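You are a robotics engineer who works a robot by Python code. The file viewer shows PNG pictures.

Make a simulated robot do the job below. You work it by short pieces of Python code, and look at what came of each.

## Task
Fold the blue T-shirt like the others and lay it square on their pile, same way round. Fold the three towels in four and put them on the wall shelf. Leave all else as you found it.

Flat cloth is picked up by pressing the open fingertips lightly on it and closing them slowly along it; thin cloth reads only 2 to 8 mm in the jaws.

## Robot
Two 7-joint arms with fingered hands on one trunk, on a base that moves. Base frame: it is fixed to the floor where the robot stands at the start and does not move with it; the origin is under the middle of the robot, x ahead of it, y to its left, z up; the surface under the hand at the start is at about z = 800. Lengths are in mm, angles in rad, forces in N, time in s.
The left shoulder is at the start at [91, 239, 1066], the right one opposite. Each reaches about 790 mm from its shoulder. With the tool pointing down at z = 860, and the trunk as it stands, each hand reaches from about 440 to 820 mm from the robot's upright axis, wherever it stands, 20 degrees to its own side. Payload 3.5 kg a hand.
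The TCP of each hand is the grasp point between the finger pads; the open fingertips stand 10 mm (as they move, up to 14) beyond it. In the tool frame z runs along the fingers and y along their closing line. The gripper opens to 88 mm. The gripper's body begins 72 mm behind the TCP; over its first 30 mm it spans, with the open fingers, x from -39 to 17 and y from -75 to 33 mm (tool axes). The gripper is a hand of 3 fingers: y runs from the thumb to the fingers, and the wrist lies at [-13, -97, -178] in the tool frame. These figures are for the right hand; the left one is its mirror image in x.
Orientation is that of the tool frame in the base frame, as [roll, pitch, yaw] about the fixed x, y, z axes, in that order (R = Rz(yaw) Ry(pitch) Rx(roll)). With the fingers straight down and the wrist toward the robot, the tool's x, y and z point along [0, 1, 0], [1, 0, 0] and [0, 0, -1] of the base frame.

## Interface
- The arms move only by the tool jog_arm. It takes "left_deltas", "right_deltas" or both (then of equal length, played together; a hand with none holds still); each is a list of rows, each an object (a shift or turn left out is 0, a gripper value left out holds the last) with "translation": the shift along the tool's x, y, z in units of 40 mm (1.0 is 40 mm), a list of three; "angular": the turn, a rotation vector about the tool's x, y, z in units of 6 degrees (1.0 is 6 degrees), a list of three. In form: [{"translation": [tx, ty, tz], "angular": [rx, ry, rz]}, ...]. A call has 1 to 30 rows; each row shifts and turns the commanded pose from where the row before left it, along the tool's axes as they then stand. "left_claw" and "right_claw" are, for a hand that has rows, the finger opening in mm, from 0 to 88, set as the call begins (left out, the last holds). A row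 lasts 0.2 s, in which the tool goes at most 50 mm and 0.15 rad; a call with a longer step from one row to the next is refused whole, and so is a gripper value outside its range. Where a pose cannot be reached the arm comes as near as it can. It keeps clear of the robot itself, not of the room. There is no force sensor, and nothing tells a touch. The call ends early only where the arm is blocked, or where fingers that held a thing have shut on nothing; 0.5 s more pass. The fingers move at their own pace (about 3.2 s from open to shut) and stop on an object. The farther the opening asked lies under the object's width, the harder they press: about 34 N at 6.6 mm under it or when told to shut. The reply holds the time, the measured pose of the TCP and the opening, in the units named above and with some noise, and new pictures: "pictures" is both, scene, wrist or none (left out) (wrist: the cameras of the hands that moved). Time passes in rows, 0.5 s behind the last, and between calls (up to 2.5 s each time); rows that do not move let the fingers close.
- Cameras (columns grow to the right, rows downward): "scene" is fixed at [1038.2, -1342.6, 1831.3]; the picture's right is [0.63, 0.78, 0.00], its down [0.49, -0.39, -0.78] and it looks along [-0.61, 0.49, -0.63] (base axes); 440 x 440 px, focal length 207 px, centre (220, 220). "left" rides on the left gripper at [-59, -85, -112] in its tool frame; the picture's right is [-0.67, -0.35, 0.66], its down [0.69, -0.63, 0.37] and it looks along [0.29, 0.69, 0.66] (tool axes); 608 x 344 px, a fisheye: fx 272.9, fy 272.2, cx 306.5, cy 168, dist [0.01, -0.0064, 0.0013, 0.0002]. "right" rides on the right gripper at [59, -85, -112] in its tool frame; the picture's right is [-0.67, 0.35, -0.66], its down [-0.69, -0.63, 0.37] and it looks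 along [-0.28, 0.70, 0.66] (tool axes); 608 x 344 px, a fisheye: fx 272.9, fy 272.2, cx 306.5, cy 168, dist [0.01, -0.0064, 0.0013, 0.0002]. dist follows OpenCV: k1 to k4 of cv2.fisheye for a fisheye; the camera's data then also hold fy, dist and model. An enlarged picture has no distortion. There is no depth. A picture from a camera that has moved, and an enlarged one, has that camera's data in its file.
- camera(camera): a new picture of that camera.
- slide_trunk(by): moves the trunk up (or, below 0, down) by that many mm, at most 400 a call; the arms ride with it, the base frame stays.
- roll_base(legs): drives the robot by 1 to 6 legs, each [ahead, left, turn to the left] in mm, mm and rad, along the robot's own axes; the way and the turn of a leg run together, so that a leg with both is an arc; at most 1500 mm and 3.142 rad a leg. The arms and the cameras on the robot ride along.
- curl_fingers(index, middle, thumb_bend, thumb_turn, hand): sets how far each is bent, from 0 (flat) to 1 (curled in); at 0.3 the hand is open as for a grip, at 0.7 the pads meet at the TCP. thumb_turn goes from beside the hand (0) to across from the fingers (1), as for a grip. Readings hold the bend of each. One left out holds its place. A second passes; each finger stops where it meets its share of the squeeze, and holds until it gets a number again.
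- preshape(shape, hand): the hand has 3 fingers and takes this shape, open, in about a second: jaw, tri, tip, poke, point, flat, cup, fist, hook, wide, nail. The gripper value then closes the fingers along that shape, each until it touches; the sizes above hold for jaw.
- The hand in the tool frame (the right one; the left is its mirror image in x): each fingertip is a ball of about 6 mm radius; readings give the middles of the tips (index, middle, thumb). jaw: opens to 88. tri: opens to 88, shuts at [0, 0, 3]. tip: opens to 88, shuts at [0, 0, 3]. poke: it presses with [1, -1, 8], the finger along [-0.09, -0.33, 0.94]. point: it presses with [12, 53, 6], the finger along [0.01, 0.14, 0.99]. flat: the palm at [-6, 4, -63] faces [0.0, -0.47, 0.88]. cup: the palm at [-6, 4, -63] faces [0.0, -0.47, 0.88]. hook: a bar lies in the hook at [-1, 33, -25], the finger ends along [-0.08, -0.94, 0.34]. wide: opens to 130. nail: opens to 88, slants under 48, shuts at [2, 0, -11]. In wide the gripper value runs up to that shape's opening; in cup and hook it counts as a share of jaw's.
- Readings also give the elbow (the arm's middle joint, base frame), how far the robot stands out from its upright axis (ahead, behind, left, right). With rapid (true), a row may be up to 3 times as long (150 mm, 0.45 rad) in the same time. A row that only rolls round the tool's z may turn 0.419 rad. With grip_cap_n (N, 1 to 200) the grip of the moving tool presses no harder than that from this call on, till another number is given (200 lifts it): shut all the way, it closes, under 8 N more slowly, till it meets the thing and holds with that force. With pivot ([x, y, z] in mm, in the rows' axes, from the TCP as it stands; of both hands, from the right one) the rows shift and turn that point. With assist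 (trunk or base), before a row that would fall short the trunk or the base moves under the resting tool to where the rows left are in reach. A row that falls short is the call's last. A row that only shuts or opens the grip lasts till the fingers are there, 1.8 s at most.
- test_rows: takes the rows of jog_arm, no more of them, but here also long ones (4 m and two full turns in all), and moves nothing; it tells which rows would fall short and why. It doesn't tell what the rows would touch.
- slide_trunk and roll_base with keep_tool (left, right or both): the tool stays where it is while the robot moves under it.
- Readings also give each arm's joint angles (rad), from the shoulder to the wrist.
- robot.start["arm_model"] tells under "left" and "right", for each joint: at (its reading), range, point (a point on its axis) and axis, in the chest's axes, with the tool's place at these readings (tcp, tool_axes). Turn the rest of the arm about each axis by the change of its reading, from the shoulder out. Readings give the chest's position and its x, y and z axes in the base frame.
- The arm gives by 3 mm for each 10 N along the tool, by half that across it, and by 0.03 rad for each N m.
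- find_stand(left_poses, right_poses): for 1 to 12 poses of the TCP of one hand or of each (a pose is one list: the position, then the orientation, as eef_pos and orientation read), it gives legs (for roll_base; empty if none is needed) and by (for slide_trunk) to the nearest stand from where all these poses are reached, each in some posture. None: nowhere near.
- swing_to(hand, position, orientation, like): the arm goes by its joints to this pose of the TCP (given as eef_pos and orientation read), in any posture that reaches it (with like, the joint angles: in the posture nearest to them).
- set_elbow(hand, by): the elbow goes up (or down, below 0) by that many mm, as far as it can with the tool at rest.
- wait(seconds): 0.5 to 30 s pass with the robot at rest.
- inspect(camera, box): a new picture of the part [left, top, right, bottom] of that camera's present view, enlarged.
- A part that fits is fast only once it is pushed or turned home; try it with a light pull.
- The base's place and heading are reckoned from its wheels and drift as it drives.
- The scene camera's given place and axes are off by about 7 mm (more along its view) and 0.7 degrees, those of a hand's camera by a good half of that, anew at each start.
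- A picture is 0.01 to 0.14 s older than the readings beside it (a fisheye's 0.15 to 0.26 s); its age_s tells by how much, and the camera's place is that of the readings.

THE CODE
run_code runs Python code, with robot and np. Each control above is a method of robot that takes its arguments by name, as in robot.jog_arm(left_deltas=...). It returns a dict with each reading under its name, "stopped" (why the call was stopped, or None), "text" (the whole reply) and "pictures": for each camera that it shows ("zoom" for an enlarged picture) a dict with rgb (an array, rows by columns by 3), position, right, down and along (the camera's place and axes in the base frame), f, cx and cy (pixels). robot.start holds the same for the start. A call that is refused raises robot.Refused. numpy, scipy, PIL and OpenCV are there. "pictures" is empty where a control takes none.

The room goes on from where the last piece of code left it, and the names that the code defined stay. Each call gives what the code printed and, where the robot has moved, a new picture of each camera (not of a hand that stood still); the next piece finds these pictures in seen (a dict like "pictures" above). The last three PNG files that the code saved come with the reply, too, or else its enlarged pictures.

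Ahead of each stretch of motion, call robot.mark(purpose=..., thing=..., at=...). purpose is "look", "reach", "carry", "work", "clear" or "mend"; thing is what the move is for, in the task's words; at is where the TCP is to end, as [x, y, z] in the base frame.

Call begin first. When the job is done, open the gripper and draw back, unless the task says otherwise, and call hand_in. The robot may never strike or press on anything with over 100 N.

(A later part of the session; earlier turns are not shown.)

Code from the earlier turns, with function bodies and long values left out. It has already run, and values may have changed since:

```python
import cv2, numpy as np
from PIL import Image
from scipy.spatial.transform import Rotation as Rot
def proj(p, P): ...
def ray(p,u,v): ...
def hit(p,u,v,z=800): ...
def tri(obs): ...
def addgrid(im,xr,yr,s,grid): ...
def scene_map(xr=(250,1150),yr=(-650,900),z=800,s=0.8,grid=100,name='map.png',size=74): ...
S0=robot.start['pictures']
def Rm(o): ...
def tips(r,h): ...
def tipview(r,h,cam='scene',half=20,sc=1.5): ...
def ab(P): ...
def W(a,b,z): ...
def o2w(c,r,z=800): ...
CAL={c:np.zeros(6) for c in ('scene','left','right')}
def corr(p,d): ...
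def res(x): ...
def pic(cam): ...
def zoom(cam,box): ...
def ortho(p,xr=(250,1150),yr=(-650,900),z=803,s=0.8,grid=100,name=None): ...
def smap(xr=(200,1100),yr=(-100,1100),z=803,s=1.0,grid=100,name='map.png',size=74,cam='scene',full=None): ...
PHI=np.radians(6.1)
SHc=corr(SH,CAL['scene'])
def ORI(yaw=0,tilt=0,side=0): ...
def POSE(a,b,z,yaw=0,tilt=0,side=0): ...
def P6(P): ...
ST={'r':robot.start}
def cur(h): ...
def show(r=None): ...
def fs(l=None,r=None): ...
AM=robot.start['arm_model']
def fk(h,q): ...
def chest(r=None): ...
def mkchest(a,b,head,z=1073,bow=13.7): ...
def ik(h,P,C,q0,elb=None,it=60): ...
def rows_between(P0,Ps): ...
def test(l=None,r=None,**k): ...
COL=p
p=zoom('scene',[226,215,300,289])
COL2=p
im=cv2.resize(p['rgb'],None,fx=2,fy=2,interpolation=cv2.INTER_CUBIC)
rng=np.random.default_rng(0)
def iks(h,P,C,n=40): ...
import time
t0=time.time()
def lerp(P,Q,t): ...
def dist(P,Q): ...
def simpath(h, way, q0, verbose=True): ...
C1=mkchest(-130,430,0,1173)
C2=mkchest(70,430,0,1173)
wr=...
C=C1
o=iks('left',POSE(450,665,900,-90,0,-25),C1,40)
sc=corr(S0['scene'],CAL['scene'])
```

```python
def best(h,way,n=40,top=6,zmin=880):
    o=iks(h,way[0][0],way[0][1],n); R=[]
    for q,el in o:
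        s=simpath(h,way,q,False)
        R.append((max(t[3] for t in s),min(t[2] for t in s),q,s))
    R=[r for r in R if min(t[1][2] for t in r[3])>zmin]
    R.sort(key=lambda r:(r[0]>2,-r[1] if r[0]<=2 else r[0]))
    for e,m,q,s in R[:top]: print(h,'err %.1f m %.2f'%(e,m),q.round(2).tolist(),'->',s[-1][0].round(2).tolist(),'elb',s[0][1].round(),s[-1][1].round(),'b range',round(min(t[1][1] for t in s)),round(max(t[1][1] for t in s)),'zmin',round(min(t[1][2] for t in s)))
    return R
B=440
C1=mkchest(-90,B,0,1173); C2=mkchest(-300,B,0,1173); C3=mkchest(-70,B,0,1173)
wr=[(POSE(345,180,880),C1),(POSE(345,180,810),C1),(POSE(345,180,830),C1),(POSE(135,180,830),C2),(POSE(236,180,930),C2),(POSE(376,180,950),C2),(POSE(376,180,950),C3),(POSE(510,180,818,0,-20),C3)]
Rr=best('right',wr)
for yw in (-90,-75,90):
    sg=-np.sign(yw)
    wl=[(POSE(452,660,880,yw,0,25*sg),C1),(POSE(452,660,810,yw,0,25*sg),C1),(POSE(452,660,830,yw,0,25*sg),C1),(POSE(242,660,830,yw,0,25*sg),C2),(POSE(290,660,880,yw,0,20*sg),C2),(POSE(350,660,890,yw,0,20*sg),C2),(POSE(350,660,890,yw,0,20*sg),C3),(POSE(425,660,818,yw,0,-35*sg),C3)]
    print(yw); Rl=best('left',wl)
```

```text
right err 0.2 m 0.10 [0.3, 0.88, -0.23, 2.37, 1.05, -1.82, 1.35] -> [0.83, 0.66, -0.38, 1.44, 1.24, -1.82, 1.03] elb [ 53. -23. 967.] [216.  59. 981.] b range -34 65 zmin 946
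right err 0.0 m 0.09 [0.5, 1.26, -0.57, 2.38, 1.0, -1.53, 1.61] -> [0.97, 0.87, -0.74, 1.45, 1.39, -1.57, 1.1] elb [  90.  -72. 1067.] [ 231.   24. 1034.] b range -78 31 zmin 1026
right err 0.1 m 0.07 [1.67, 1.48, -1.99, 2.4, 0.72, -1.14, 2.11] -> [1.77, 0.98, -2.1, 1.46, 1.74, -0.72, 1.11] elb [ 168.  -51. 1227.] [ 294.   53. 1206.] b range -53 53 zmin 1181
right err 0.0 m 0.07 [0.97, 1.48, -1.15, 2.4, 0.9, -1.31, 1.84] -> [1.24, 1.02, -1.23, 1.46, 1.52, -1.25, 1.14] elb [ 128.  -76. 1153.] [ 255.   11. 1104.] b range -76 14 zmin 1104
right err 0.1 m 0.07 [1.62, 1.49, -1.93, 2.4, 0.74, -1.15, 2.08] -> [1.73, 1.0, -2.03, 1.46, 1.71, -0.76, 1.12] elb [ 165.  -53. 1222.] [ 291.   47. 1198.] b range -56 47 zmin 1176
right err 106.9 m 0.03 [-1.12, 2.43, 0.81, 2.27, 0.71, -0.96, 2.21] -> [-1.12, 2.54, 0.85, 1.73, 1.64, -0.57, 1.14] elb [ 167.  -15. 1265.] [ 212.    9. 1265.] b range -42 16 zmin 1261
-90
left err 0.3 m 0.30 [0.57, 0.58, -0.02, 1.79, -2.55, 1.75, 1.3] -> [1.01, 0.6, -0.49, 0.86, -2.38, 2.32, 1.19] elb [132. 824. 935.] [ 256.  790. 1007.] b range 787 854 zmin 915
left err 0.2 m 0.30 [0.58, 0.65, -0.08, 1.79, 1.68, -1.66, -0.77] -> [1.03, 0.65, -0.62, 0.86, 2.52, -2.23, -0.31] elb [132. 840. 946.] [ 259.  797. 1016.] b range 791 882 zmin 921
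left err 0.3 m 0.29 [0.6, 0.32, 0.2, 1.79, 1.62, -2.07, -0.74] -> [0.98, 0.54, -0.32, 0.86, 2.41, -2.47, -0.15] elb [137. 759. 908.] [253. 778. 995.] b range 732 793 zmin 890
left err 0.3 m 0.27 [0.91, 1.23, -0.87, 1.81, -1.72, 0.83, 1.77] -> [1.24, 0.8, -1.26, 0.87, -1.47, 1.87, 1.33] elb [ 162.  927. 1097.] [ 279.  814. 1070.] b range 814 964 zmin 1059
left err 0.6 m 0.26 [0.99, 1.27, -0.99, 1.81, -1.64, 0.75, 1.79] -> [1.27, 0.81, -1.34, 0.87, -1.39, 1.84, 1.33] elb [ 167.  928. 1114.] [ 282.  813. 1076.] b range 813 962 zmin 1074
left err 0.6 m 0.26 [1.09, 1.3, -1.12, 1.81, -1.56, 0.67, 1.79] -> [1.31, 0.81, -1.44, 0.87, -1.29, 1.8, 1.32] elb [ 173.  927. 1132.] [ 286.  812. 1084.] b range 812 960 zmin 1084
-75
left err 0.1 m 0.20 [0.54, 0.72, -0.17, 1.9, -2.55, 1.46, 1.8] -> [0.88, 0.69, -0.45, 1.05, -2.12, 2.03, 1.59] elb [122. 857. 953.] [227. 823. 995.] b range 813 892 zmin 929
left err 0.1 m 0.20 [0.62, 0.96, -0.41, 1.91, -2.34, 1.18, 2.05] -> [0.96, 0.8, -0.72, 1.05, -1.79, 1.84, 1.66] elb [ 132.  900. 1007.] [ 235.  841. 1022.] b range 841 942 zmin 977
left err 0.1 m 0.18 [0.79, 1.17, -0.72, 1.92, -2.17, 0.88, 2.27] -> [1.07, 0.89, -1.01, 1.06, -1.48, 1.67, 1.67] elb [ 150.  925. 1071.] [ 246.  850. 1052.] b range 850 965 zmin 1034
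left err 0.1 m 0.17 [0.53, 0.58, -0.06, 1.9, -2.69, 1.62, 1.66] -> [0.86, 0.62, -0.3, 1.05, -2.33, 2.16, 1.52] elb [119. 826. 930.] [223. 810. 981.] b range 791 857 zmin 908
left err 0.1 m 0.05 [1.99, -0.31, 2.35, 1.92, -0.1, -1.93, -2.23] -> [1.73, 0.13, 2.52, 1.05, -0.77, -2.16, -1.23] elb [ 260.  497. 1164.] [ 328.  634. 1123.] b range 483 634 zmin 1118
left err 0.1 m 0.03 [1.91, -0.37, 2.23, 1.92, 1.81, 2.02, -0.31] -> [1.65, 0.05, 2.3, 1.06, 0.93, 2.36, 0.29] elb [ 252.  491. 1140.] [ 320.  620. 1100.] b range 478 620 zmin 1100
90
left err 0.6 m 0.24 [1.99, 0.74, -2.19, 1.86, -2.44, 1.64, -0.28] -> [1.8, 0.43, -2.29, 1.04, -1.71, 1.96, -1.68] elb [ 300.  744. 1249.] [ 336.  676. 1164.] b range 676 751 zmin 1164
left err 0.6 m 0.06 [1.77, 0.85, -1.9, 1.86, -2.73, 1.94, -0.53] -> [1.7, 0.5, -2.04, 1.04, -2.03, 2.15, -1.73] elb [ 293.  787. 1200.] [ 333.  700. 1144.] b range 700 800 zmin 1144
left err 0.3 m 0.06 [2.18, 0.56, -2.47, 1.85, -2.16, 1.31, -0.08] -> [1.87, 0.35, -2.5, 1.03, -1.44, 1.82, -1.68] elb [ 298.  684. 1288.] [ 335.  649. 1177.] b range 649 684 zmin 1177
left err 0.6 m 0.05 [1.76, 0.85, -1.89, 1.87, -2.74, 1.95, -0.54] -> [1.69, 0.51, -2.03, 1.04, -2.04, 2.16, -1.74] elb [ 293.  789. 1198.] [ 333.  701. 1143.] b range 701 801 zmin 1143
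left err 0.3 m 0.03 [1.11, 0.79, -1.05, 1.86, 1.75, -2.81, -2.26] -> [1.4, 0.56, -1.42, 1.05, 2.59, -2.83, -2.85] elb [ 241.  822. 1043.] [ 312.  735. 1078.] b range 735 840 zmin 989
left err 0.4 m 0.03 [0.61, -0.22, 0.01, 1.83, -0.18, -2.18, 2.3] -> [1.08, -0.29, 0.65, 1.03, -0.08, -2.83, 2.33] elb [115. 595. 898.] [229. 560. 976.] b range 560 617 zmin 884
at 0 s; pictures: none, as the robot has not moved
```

```python
CMD={}
def upd(r): ST['r']=r; return r
def base_now():
    x_,y_,t_=ST['r']['robot x, y, heading']; return np.array([x_,y_]),t_
def leg_to(a,b,head,frm=None):
    p,t=frm or base_now(); d=W(a,b,0)[:2]-p; th=PHI+np.radians(head)-t
    d=np.array([[np.cos(t),np.sin(t)],[-np.sin(t),np.cos(t)]])@d
    if abs(th)>1e-4:
        V=np.array([[np.sin(th),-(1-np.cos(th))],[1-np.cos(th),np.sin(th)]])/th; d=np.linalg.solve(V,d)
    return [float(d[0]),float(d[1]),float(th)]
def roll(*tg,**k):
    legs=[]; frm=None
    for a,b,hd in tg:
        legs.append(leg_to(a,b,hd,frm)); frm=(W(a,b,0)[:2],PHI+np.radians(hd))
    r=upd(robot.roll_base(legs=legs,**k)); CMD.clear()
    if r['stopped']: print('STOPPED',r['stopped'])
    return r
def trunk(by,**k):
    r=upd(robot.slide_trunk(by=float(by),**k)); CMD.clear()
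    if r['stopped']: print('STOPPED',r['stopped'])
    return r
def swing(h,P,like=None):
    p=P6(P); k={} if like is None else {'like':[float(v) for v in like]}
    r=upd(robot.swing_to(hand=h,position=p[:3],orientation=p[3:],**k)); CMD[h]=P
    if r['stopped']: print('STOPPED',r['stopped']); CMD.pop(h)
    return r
def start(h): return CMD.get(h) or cur(h)
def sample(paths,v=35,w=0.13,smooth=2):
    # paths: {hand:[poses]} of equal length; returns rows played together, corners rounded
    hs=list(paths); K=len(paths[hs[0]]); full={h:[start(h)]+list(paths[h]) for h in hs}
    vs=list(v) if hasattr(v,'__len__') else [v]*K
    T=[0]
    for i in range(K): T.append(T[-1]+max(1e-3,max(max(dist(full[h][i],full[h][i+1])[0]/vs[i],dist(full[h][i],full[h][i+1])[1]/w) for h in hs)))
    n=max(1,int(np.ceil(T[-1]-1e-6))); out={h:[] for h in hs}
    for k in range(1,n+1):
        t=T[-1]*k/n; i=min(K-1,max(0,np.searchsorted(T,t-1e-9)-1))
        for h in hs: out[h].append(lerp(full[h][i],full[h][i+1],(t-T[i])/(T[i+1]-T[i])))
    return out
def move(l=None,r=None,v=35,w=0.13,lc=None,rc=None,hold=0,dry=False,**kw):
    paths={h:p for h,p in (('left',l),('right',r)) if p is not None}
    paths={h:(p if len(p) else [start(h)]) for h,p in paths.items()}
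    K=max(len(p) for p in paths.values())
    paths={h:p+[p[-1]]*(K-len(p)) for h,p in paths.items()}
    S=sample(paths,v,w)
    for h in S: S[h]+= [S[h][-1]]*hold
    n=len(next(iter(S.values()))); nc=int(np.ceil(n/30)); sz=int(np.ceil(n/nc))
    if dry:
        st=int(np.ceil(n/30)); idx=list(range(n-1,-1,-st))[::-1]
        o=robot.test_rows(**{h+'_deltas':rows_between(start(h),[S[h][i] for i in idx]) for h in S})
        t='\n'.join(x for x in o['text'].split('\n') if 'fingertips' not in x); print(n,'rows:',t); return 'short:' not in t
    for c in range(nc):
        k=dict(kw)
        for h in S: k[h+'_deltas']=rows_between(start(h),S[h][c*sz:(c+1)*sz])
        if c==0:
            if lc is not None: k['left_claw']=lc
            if rc is not None: k['right_claw']=rc
        o=upd(robot.jog_arm(**k)); bad=bool(o['stopped'])
        for h in S:
            CMD[h]=S[h][c*sz:(c+1)*sz][-1]; e=dist(CMD[h],cur(h))
            if e[0]>12 or e[1]>.08: print(h,'off by',np.round(e,2)); bad=True
        if bad:
            print('STOPPED',o['stopped']); CMD.clear(); raise RuntimeError('move ended short: '+str(o['stopped']))
    return o
def mark(p,t,at): robot.mark(purpose=p,thing=t,at=[float(v) for v in (at[0] if isinstance(at,tuple) else at)])
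for z in (990,1000,1010,1020,1035,1050): print('sill',z,[ab(hit(SHc,u/2,v/2,z))[:2].round().tolist() for u,v in [(5,108),(0,150),(0,196),(360,250),(330,278)]])
PR=POSE(345,178,890); PL=POSE(452,660,890,-90,0,25)
mark('reach','blue T-shirt',PR)
trunk(100); roll((-90,400,0)); show()
```

```text
sill 990 [[399.0, 1295.0], [430.0, 1181.0], [465.0, 1068.0], [710.0, 1162.0], [707.0, 1080.0]]
sill 1000 [[405.0, 1262.0], [436.0, 1149.0], [470.0, 1038.0], [712.0, 1132.0], [709.0, 1051.0]]
sill 1010 [[411.0, 1230.0], [441.0, 1118.0], [475.0, 1008.0], [714.0, 1101.0], [711.0, 1021.0]]
sill 1020 [[417.0, 1197.0], [446.0, 1087.0], [480.0, 978.0], [716.0, 1070.0], [714.0, 991.0]]
sill 1035 [[425.0, 1148.0], [455.0, 1040.0], [487.0, 934.0], [720.0, 1023.0], [717.0, 946.0]]
sill 1050 [[434.0, 1100.0], [463.0, 994.0], [495.0, 889.0], [723.0, 977.0], [720.0, 901.0]]
left tcp [ 326.9  673.2 1083.6] zdir [ 0. -0. -1.] ydir [ 1.   -0.01  0.  ] w 87.8 elbow [  13.  817. 1401.] q [-0.06, 2.43, 0.16, 2.29, 1.7, -0.67, 1.34]
right tcp [ 342.8  293.4 1147.8] zdir [ 0.  0. -1.] ydir [ 1. -0.  0.] w 87.8 elbow [ 187.   -3. 1347.] q [2.07, 1.1, -1.44, 2.17, -2.23, 1.69, -2.1]
base [-88. 383.] -0.4 chest [ -87.  386. 1180.] bow 6.2 trunk [-256.0, 199.0] t 4.8 stopped None
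at 5 s; pictures: scene, right, left
```

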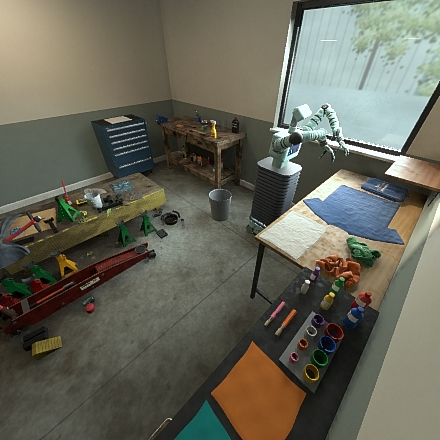

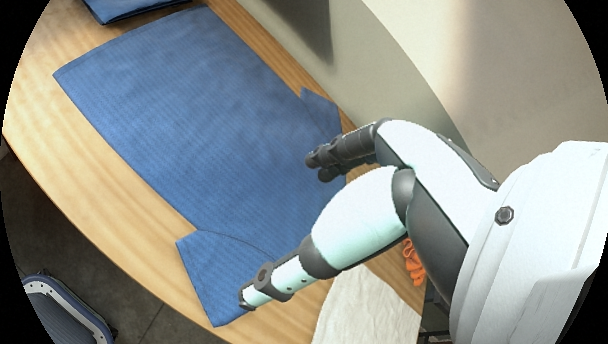

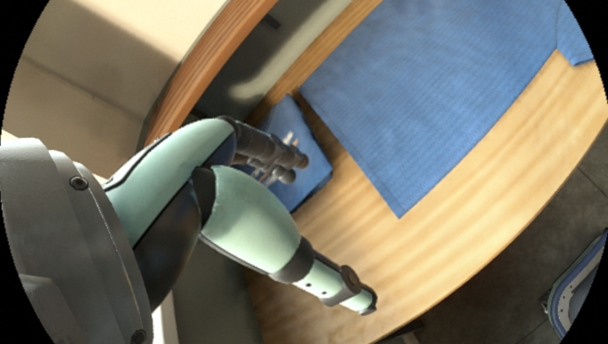

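```python
L1=pic('left'); R1=pic('right')
a_=smap((250,1100),(400,1100),803,0.9,100,None,size=150,cam='left',full=L1)
b_=smap((250,1100),(0,900),803,0.9,100,'b.png',size=150,cam='right',full=R1)
Image.fromarray(a_).save('a.png')
LP=zoom('left',[230,60,370,220])
Image.fromarray(cv2.resize(LP['rgb'],None,fx=1.5,fy=1.5,interpolation=cv2.INTER_CUBIC)).save('c.png')
print(LP['rgb'].shape)
```

```text
(608, 608, 3)
at 5 s; pictures: b.png, a.png, c.png
```

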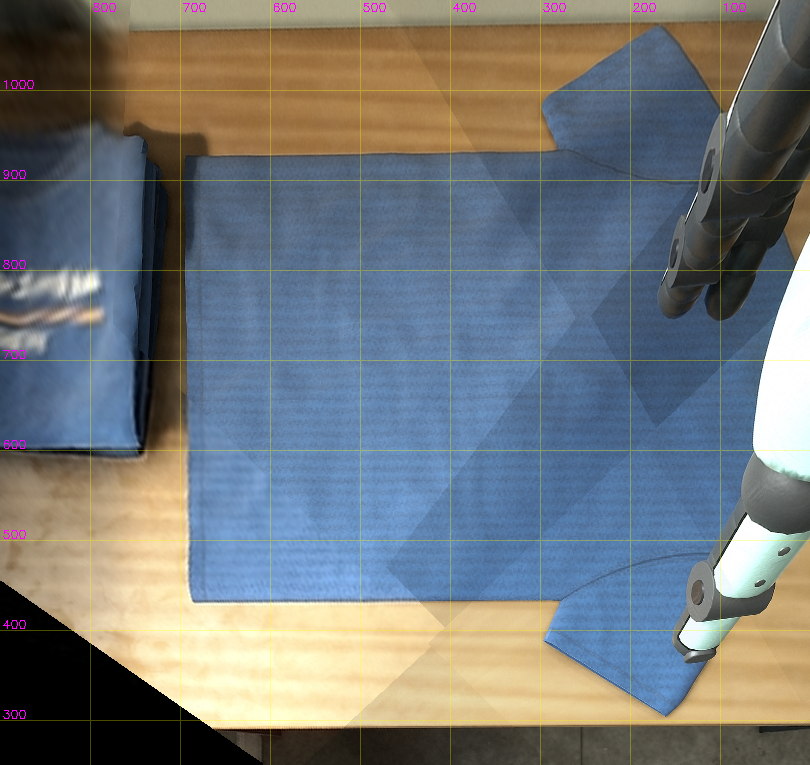

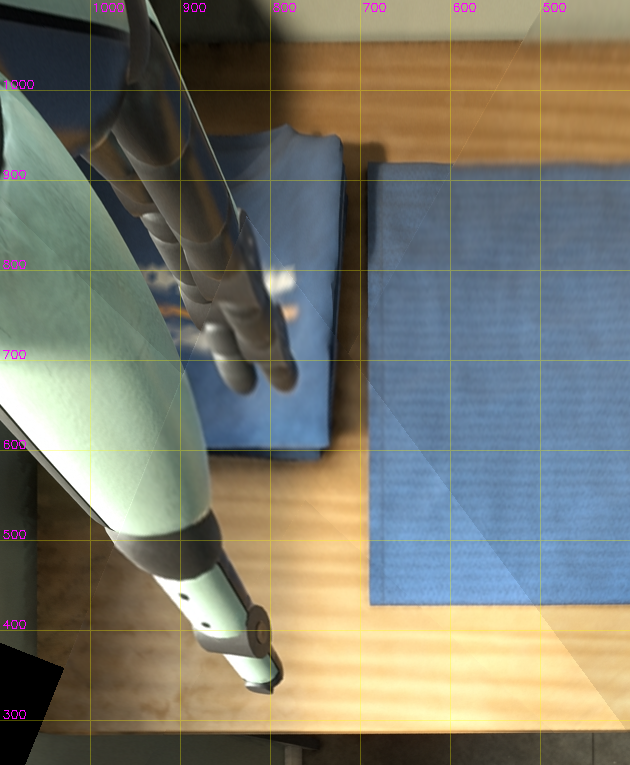

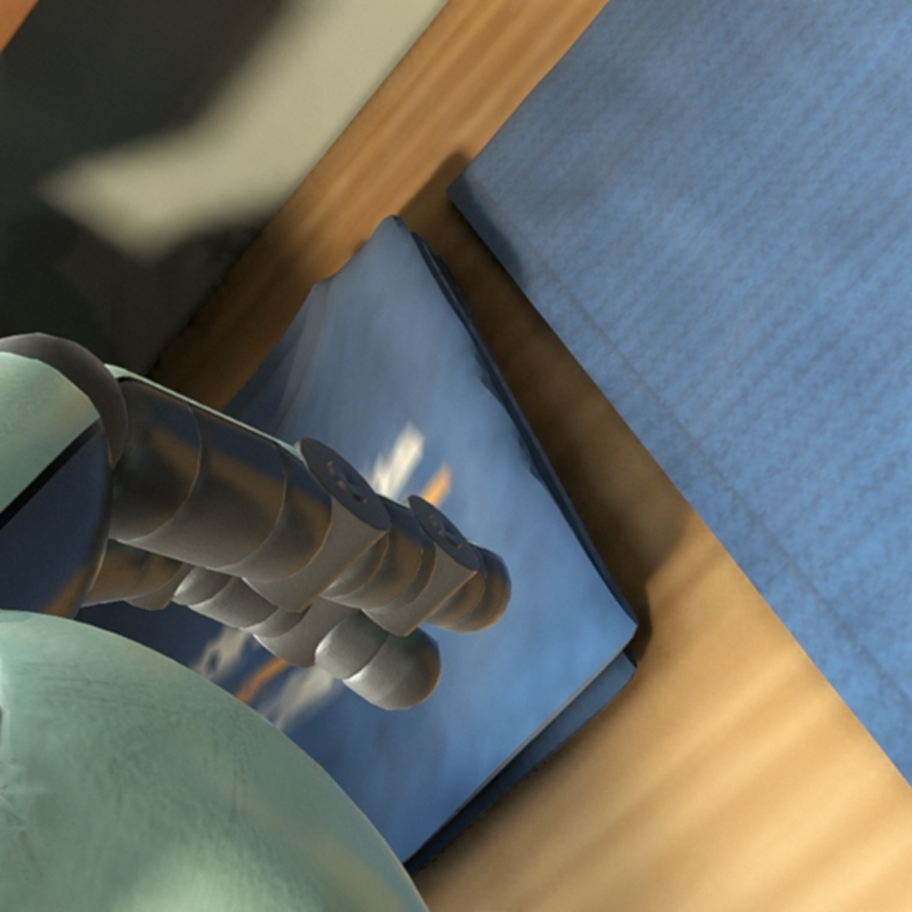

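```python
PR=POSE(345,176,885); PL=POSE(447,652,885,-90,0,25)
mark('reach','blue T-shirt',PR)
swing('right',PR,[0.6,1.3,-0.7,2.3,1.0,-1.5,1.6])
mark('reach','blue T-shirt',PL)
swing('left',PL,[0.85,1.1,-0.75,1.7,-1.8,1.0,1.7])
show()
```

```text
left tcp [446.7 652.3 885.4] zdir [ 0.42  0.   -0.91] ydir [-0. -1. -0.] w 87.8 elbow [ 122.  868. 1098.] q [0.78, 1.16, -0.8, 1.6, -1.6, 0.95, 1.47]
right tcp [344.9 175.9 885.2] zdir [-0.  0. -1.] ydir [ 1. -0. -0.] w 87.8 elbow [ 107.  -89. 1054.] q [0.66, 1.05, -0.8, 2.24, 1.02, -1.67, 1.69]
base [-88. 383.] -0.4 chest [ -86.  384. 1180.] bow 6.2 trunk [-256.0, 199.0] t 13.2 stopped None
at 13 s; pictures: scene, right, left
```

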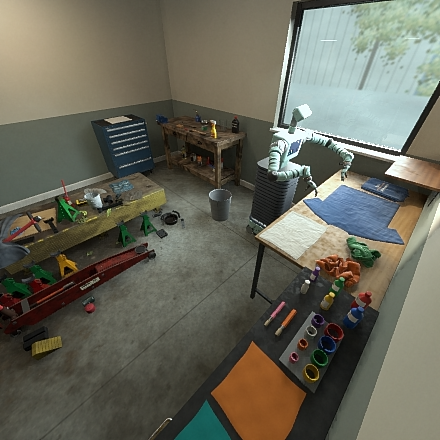

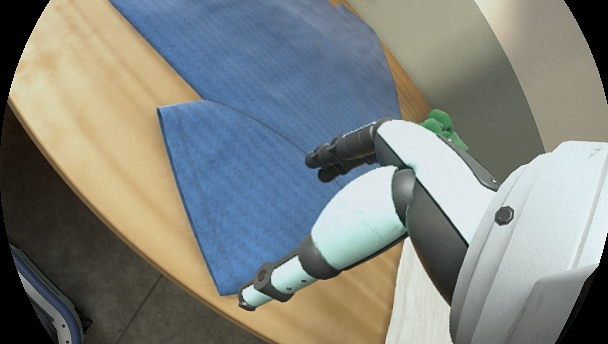

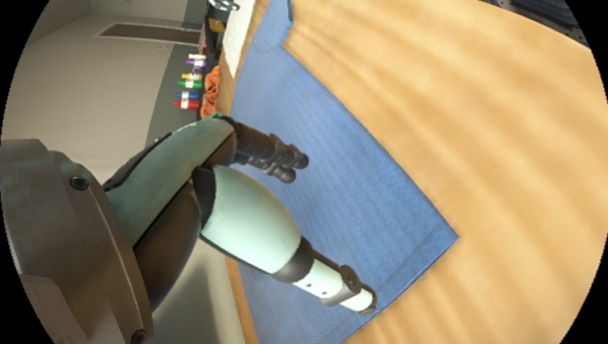

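```python
L2=pic('left'); R2=pic('right')
zl=zoom('left',[420,200,500,280]); zr=zoom('right',[140,80,240,180]); zr2=zoom('right',[190,244,290,344])
Image.fromarray(np.hstack([zl['rgb'],zr['rgb']])).save('a.png')
Image.fromarray(zr2['rgb']).save('b.png')
for o in ([(L2,459,237),(L1,400,218)],[(L2,459,237),(R1,53,74)],[(R2,159,107),(R1,176,241)],[(R2,220,295),(R1,215,327)]):
    X,e=tri(o); print(ab(X).round(1),np.round(e,1))
print(ab(hit(L2,459,237,803)),ab(hit(R2,159,107,803)),ab(hit(R2,220,295,803)))
```

```text
[434.3 688.4 794.6] [1.8 1.8]
[435.  689.4 798.4] [0.5 0.5]
[392.2 295.2 797.1] [0.2 0.2]
[307.7 152.4 784.7] [1.4 1.4]
[431.94689828 690.73172672 803.        ] [388.46436611 293.33051911 803.        ] [303.05904843 160.6028132  803.        ]
at 13 s; pictures: a.png, b.png
```

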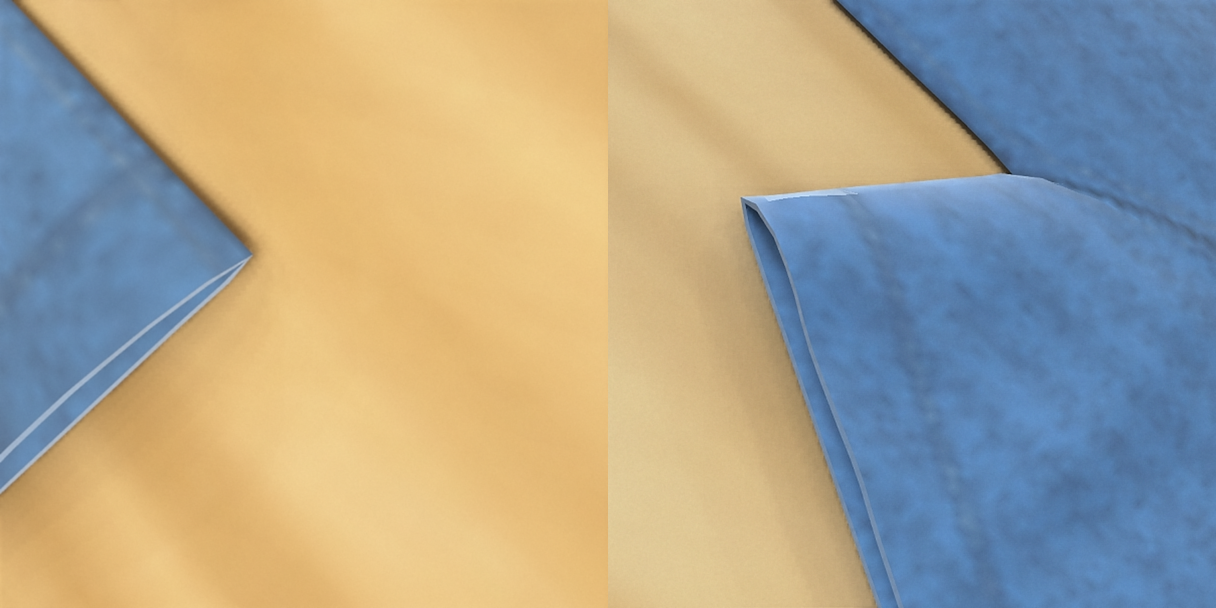

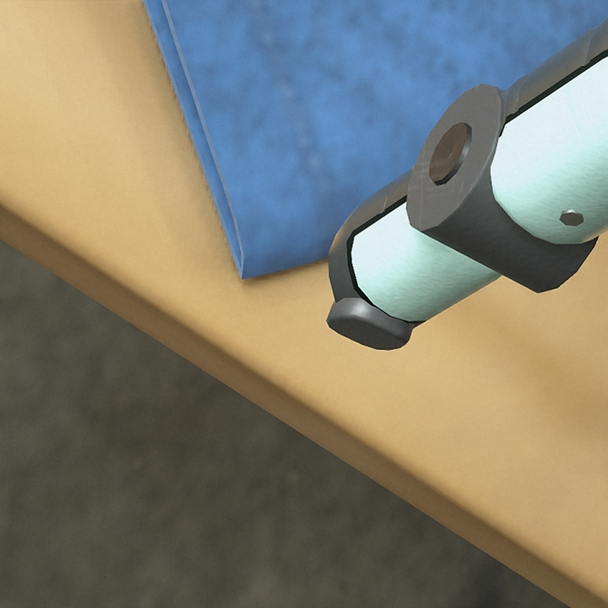

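```python
def tipz(h): return ab(tips(ST['r'],h)).round(1).tolist()
mark('reach','blue T-shirt',POSE(341,169,810))
move([POSE(448,656,830,-90,0,25),POSE(448,656,811,-90,0,25)],[POSE(341,169,830),POSE(341,169,811)],v=[12,6],lc=54,rc=54)
show(); print(tipz('left'),tipz('right')); print(ST['r']['left_fingertips'],ST['r']['right_fingertips'],ST['r']['left_bend'],ST['r']['right_bend'])
zl=zoom('left',[250,100,450,300]); zr=zoom('right',[160,100,360,300])
Image.fromarray(np.hstack([zl['rgb'],zr['rgb']])).save('a.png')
```

```text
left tcp [447.6 655.7 812.4] zdir [ 0.43 -0.   -0.9 ] ydir [ 0. -1.  0.] w 52.2 elbow [ 123.  850. 1059.] q [0.71, 1.04, -0.83, 1.44, -1.57, 0.88, 1.32]
right tcp [340.9 168.8 811.8] zdir [-0.  0. -1.] ydir [ 1.  0. -0.] w 53.2 elbow [  84.  -82. 1021.] q [0.53, 0.98, -0.87, 2.11, 0.76, -1.47, 1.6]
base [-88. 383.] -0.4 chest [ -87.  384. 1180.] bow 6.1 trunk [-256.0, 199.0] t 15.1 stopped None
[[446.1, 622.0, 808.5], [457.2, 622.9, 812.9], [448.3, 688.9, 809.9]] [[373.0, 173.1, 808.1], [373.9, 160.1, 807.9], [307.1, 168.4, 808.9]]
[[-3.1, 33.7, 3.0], [8.8, 32.8, 3.7], [-0.4, -33.2, 2.5]] [[4.2, 32.1, 3.7], [-8.8, 33.0, 3.8], [-0.4, -33.8, 3.0]] [0.45, 0.46, 0.48, 1.0] [0.45, 0.46, 0.46, 0.99]
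at 15 s; pictures: scene, right, left, a.png
```

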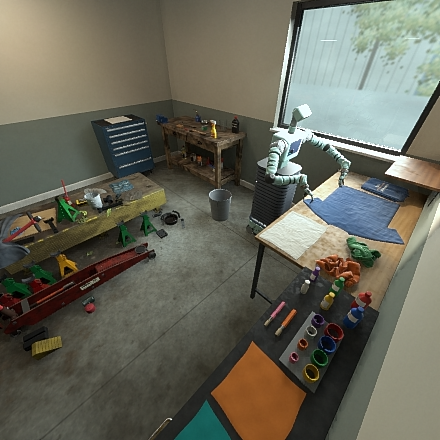

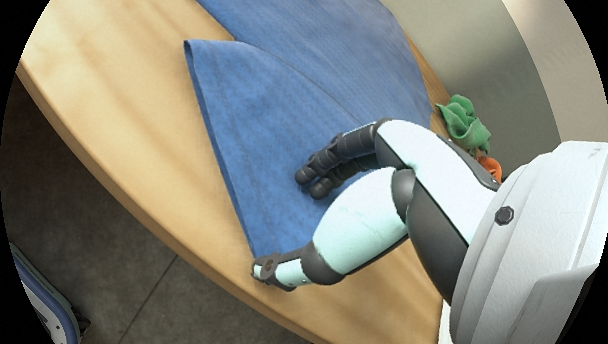

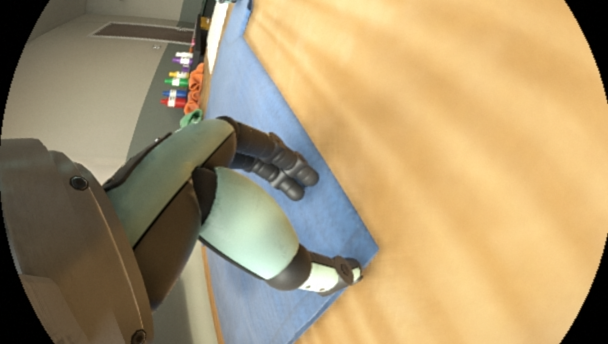

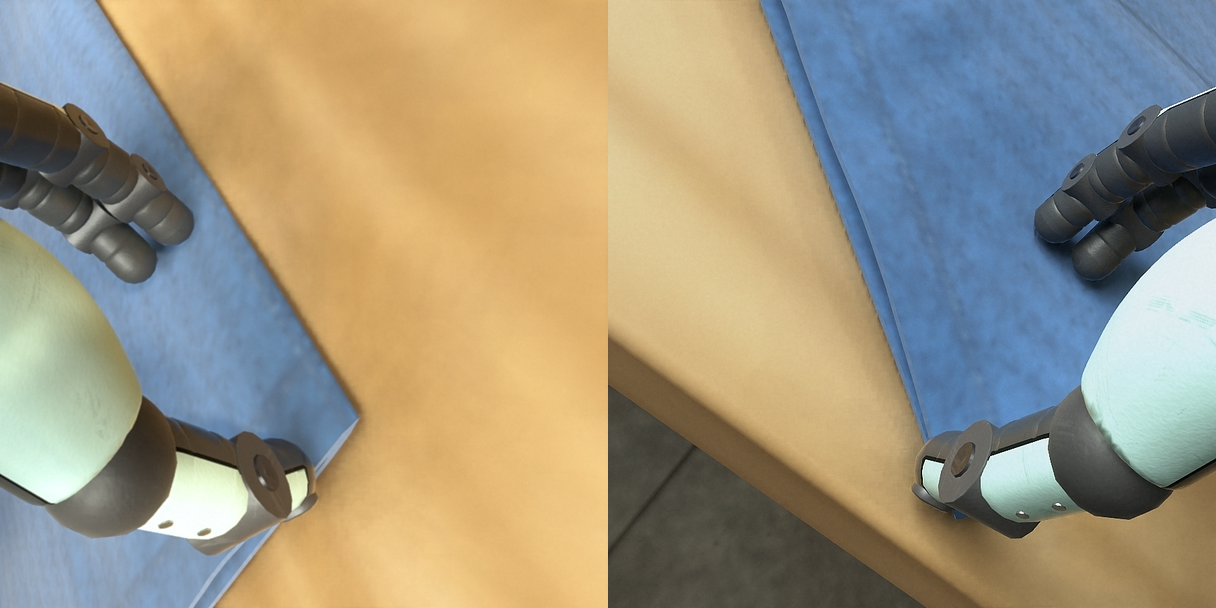

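```python
def grip(lc=None,rc=None,n=1,**kw):
    k=dict(kw); z={'translation':[0,0,0],'angular':[0,0,0]}
    if lc is not None: k['left_deltas']=[z]*n; k['left_claw']=lc
    if rc is not None: k['right_deltas']=[z]*n; k['right_claw']=rc
    o=upd(robot.jog_arm(**k))
    if o['stopped']: print('STOPPED',o['stopped'])
    return o
def hands(name='a.png',bl=[230,100,430,300],br=[180,100,380,300]):
    zl=zoom('left',bl); zr=zoom('right',br)
    Image.fromarray(np.hstack([zl['rgb'],zr['rgb']])).save(name); return zl,zr
move([POSE(448,656,808,-90,0,25)],[POSE(341,169,808)],v=3,hold=9,lc=0,rc=0)
show(); print(tipz('left'),tipz('right')); print(ST['r']['left_bend'],ST['r']['right_bend'])
hands();
```

```text
left tcp [447.7 655.1 812.1] zdir [ 0.43 -0.01 -0.9 ] ydir [ 0.   -1.    0.01] w 10.3 elbow [ 123.  849. 1058.] q [0.71, 1.03, -0.83, 1.43, -1.56, 0.88, 1.31]
right tcp [341.6 169.3 811.4] zdir [ 0.01  0.   -1.  ] ydir [ 1.   -0.    0.01] w 3.1 elbow [  84.  -81. 1020.] q [0.53, 0.98, -0.87, 2.11, 0.75, -1.46, 1.6]
base [-88. 383.] -0.4 chest [ -88.  384. 1180.] bow 6.1 trunk [-256.0, 199.0] t 17.6 stopped None
[[445.6, 623.1, 808.2], [458.9, 653.2, 811.5], [449.2, 665.3, 809.3]] [[350.1, 174.4, 807.7], [349.3, 160.2, 807.7], [332.9, 169.3, 808.6]]
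[0.47, 0.7, 0.69, 1.0] [0.67, 0.68, 0.69, 1.0]
at 18 s; pictures: scene, right, left, a.png
```

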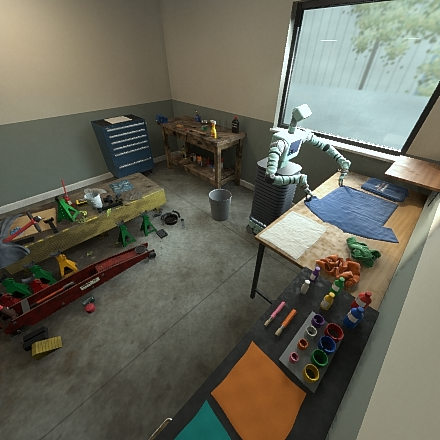

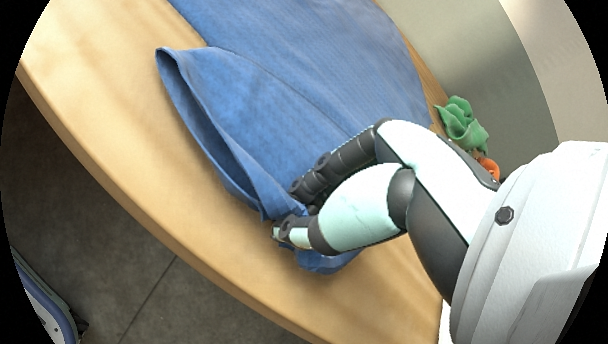

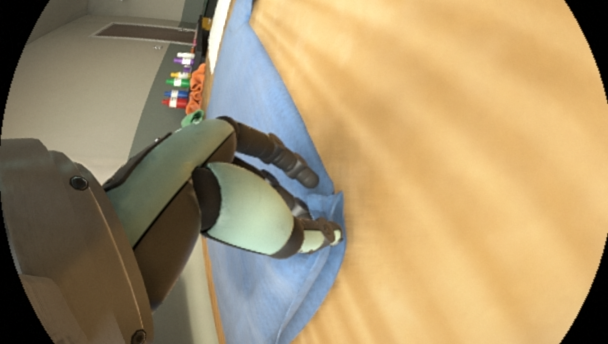

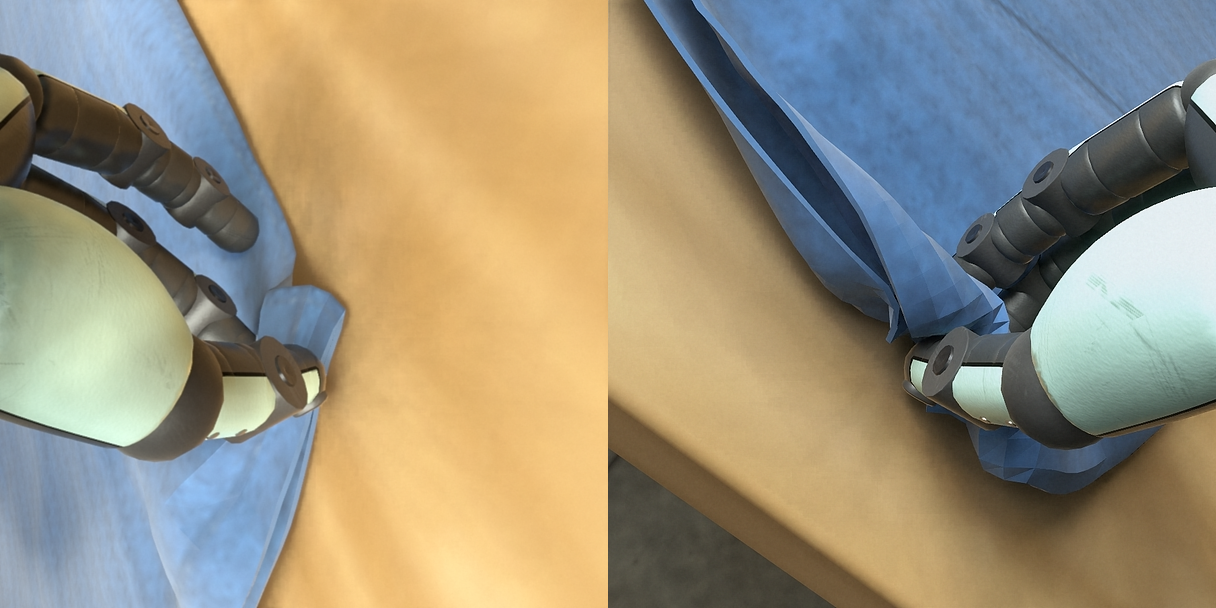

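```python
mark('work','blue T-shirt',POSE(131,169,832))
move([POSE(443,660,830,-90,0,25)],[POSE(336,166,832)],v=8,hold=1)
print(ST['r']['left_grip_width'],ST['r']['right_grip_width'],ST['r']['left_bend'],ST['r']['right_bend'])
hands();
```

```text
2.9 0.0 [0.57, 0.77, 0.81, 1.0] [0.67, 0.7, 0.7, 1.0]
at 20 s; pictures: scene, right, left, a.png
```

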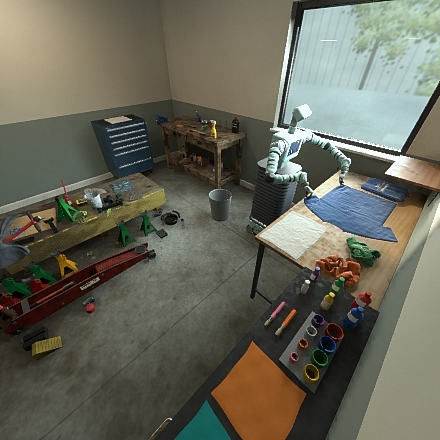

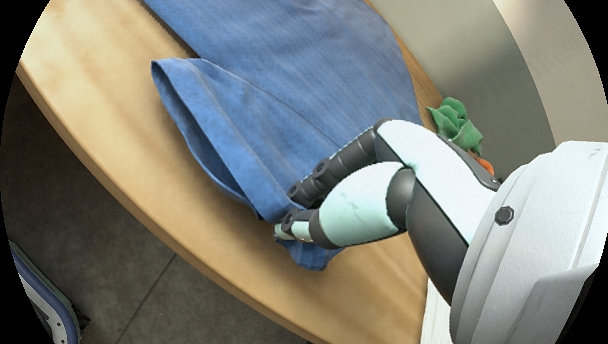

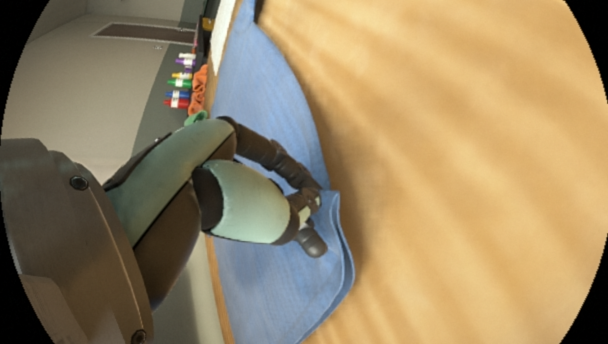

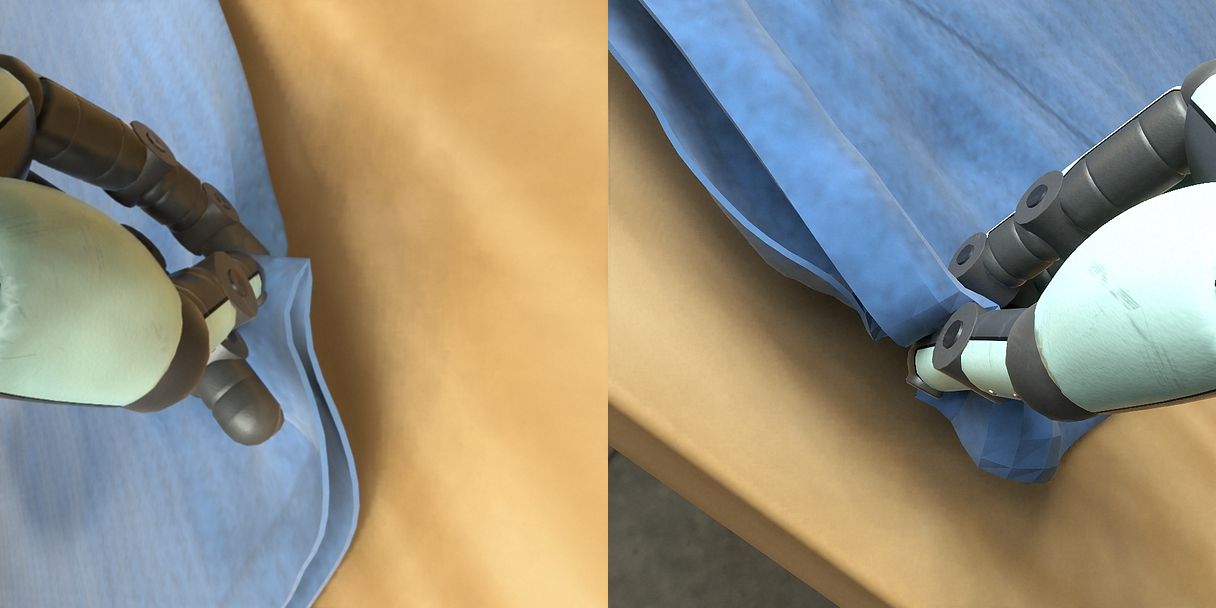

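```python
mark('work','blue T-shirt',POSE(136,169,832))
roll((-290,386,0)); show()
smap((100,1100),(-100,900),803,1.0);
```

```text
left tcp [241.4 664.1 830. ] zdir [ 0.42  0.   -0.91] ydir [ 0.01 -1.    0.  ] w 2.9 elbow [ -84.  862. 1070.] q [0.71, 1.09, -0.82, 1.5, -1.57, 0.89, 1.36]
right tcp [137.1 170.5 832.3] zdir [-0. -0. -1.] ydir [ 1.  0. -0.] w 0.0 elbow [-114.  -85. 1030.] q [0.54, 1.02, -0.84, 2.18, 0.82, -1.52, 1.62]
base [-292.  383.] 0.0 chest [-287.  386. 1180.] bow 6.1 trunk [-256.0, 198.0] t 21.8 stopped None
at 24 s; pictures: scene, right, left, map.png
```

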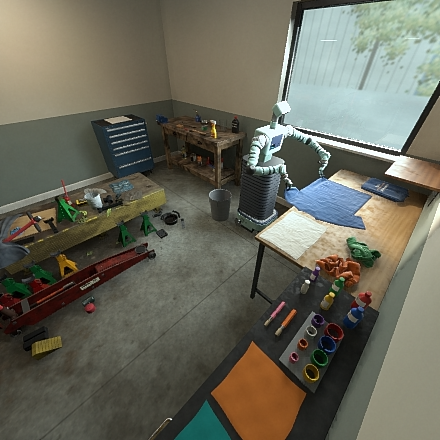

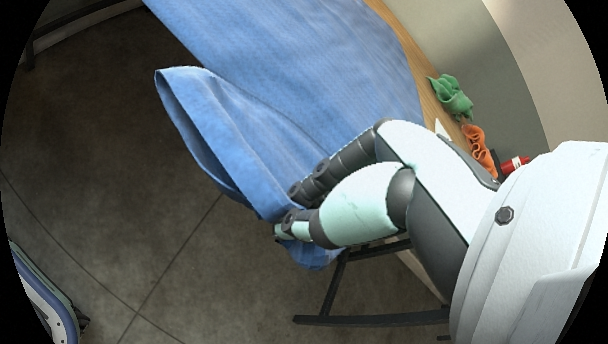

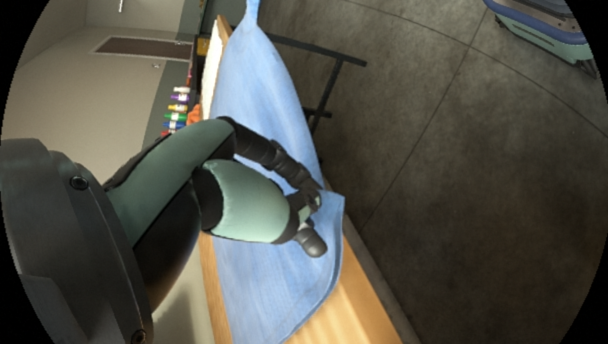

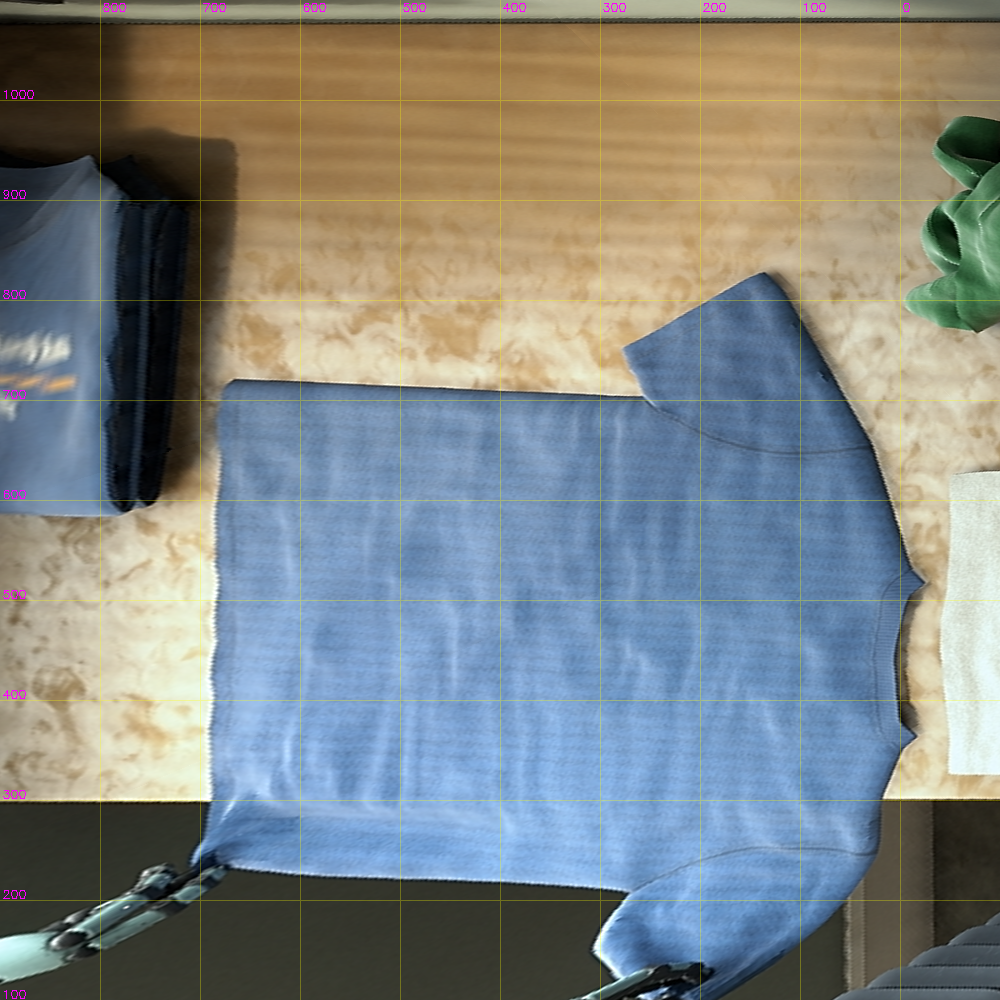

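```python
def mkchest(a,b,head,s):
    Rz=Rot.from_euler('z',PHI+np.radians(head)).as_matrix()
    return W(a,b,1073+1.07*s)+Rz@[44-0.41*s,0,0], Rz@Rot.from_euler('y',np.radians(13.7-0.075*s)).as_matrix()
def Q(h): return ST['r'][h+'_joint angles']
r1=[POSE(160,168,880),POSE(215,166,930),POSE(285,163,952),POSE(350,160,948)]
l1=[POSE(252,663,852,-90,0,25),POSE(280,662,876,-90,0,25),POSE(315,660,887,-90,0,25),POSE(348,659,886,-90,0,24)]
r2=[POSE(405,158,920,0,-7),POSE(448,156,872,0,-15),POSE(470,155,824,0,-20)]
l2=[POSE(380,658,874,-90,0,8),POSE(404,657,850,-90,0,-10),POSE(418,656,821,-90,0,-26)]
C0=chest(); C3=mkchest(-65,415,0,100)
simpath('right',[(cur('right'),C0)]+[(p,C0) for p in r1]+[(r1[-1],C3)]+[(p,C3) for p in r2],Q('right'))
simpath('left',[(cur('left'),C0)]+[(p,C0) for p in l1]+[(l1[-1],C3)]+[(p,C3) for p in l2],Q('left'))
ok=move(l1,r1,v=25,dry=True)
```

```text
right [137. 170. 832.] q [ 0.54  1.01 -0.84  2.16  0.83 -1.52  1.62] elb [-113.  -85. 1029.] margin 0.35 err 0.0
  right [160. 168. 880.] q [ 0.65  1.05 -0.78  2.17  1.01 -1.6   1.62] elb [ -92.  -86. 1052.] margin 0.34 err 0.0
  right [215. 166. 930.] q [ 0.82  1.03 -0.74  2.02  1.19 -1.63  1.52] elb [ -56.  -73. 1077.] margin 0.38 err 0.0
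  right [285. 163. 952.] q [ 0.97  0.93 -0.74  1.73  1.23 -1.58  1.33] elb [ -20.  -44. 1087.] margin 0.58 err 0.0
  right [350. 160. 948.] q [ 1.08  0.79 -0.75  1.39  1.2  -1.45  1.11] elb [  12.   -4. 1090.] margin 0.89 err 0.0
  right [350. 160. 948.] q [ 0.63  1.31 -0.63  2.38  1.24 -1.61  1.65] elb [ 103.  -97. 1116.] margin 0.14 err 0.0
  right [405. 158. 920.] q [ 0.76  1.15 -0.71  2.07  1.34 -1.61  1.46] elb [ 142.  -71. 1094.] margin 0.24 err 0.0
  right [448. 156. 872.] q [ 0.84  0.99 -0.78  1.72  1.39 -1.58  1.26] elb [ 176.  -35. 1070.] margin 0.56 err 0.0
  right [470. 155. 824.] q [ 0.87  0.85 -0.81  1.45  1.39 -1.53  1.11] elb [ 194.   -5. 1050.] margin 0.92 err 0.0
  left [241. 664. 830.] q [ 0.72  1.08 -0.82  1.47 -1.57  0.9   1.34] elb [ -83.  859. 1068.] margin 1.04 err 0.1
  left [252. 663. 852.] q [ 0.77  1.09 -0.82  1.47 -1.57  0.95  1.35] elb [ -75.  858. 1079.] margin 1.05 err 0.0
  left [280. 662. 876.] q [ 0.87  1.05 -0.83  1.37 -1.56  1.02  1.31] elb [ -53.  846. 1088.] margin 1.09 err 0.0
  left [315. 660. 887.] q [ 0.97  0.97 -0.86  1.18 -1.56  1.1   1.22] elb [ -26.  823. 1092.] margin 1.15 err 0.0
  left [348. 659. 886.] q [ 1.08  0.85 -0.89  0.91 -1.54  1.19  1.08] elb [   5.  788. 1096.] margin 0.88 err 0.1
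  left [348. 659. 886.] q [ 0.55  1.4  -0.78  2.1  -1.75  0.72  1.87] elb [  78.  937. 1130.] margin 0.42 err 0.1
  left [380. 658. 874.] q [ 0.77  1.23 -0.89  1.79 -1.61  1.08  1.69] elb [ 133.  909. 1111.] margin 0.51 err 0.0
  left [404. 657. 850.] q [ 0.97  1.02 -1.03  1.35 -1.54  1.45  1.51] elb [ 191.  862. 1096.] margin 0.86 err 0.0
  left [418. 656. 821.] q [ 1.12  0.75 -1.21  0.78 -1.53  1.81  1.23] elb [ 242.  787. 1081.] margin 0.75 err 0.3
11 rows: every row is in reach
at 25 s; pictures: scene
```

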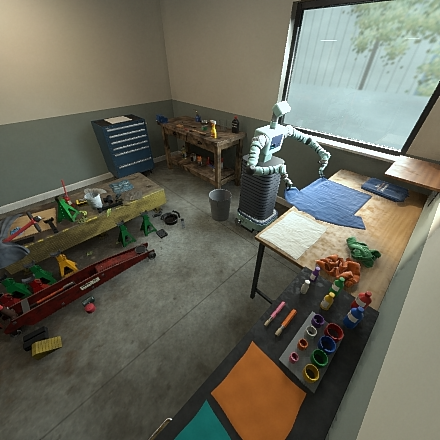

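```python
mark('work','blue T-shirt',r2[-1])
move(l1,r1,v=25)
roll((-68,405,0),keep_tool='both'); show()
p=zoom('scene',[290,160,420,260]); Image.fromarray(cv2.resize(p['rgb'],None,fx=2,fy=2,interpolation=cv2.INTER_CUBIC)).save('a.png')
```

```text
left tcp [346.  658.3 886. ] zdir [ 0.41 -0.   -0.91] ydir [ 0. -1.  0.] w 2.9 elbow [  72.  933. 1134.] q [0.53, 1.42, -0.77, 2.1, -1.71, 0.71, 1.84]
right tcp [348.1 159.9 948.1] zdir [ 0.  0. -1.] ydir [ 1. -0.  0.] w 0.0 elbow [ 105. -102. 1114.] q [0.64, 1.29, -0.64, 2.39, 1.24, -1.65, 1.68]
base [-67. 408.] 0.0 chest [ -65.  407. 1180.] bow 6.1 trunk [-256.0, 198.0] t 33.0 stopped None
at 33 s; pictures: scene, right, left, a.png
```

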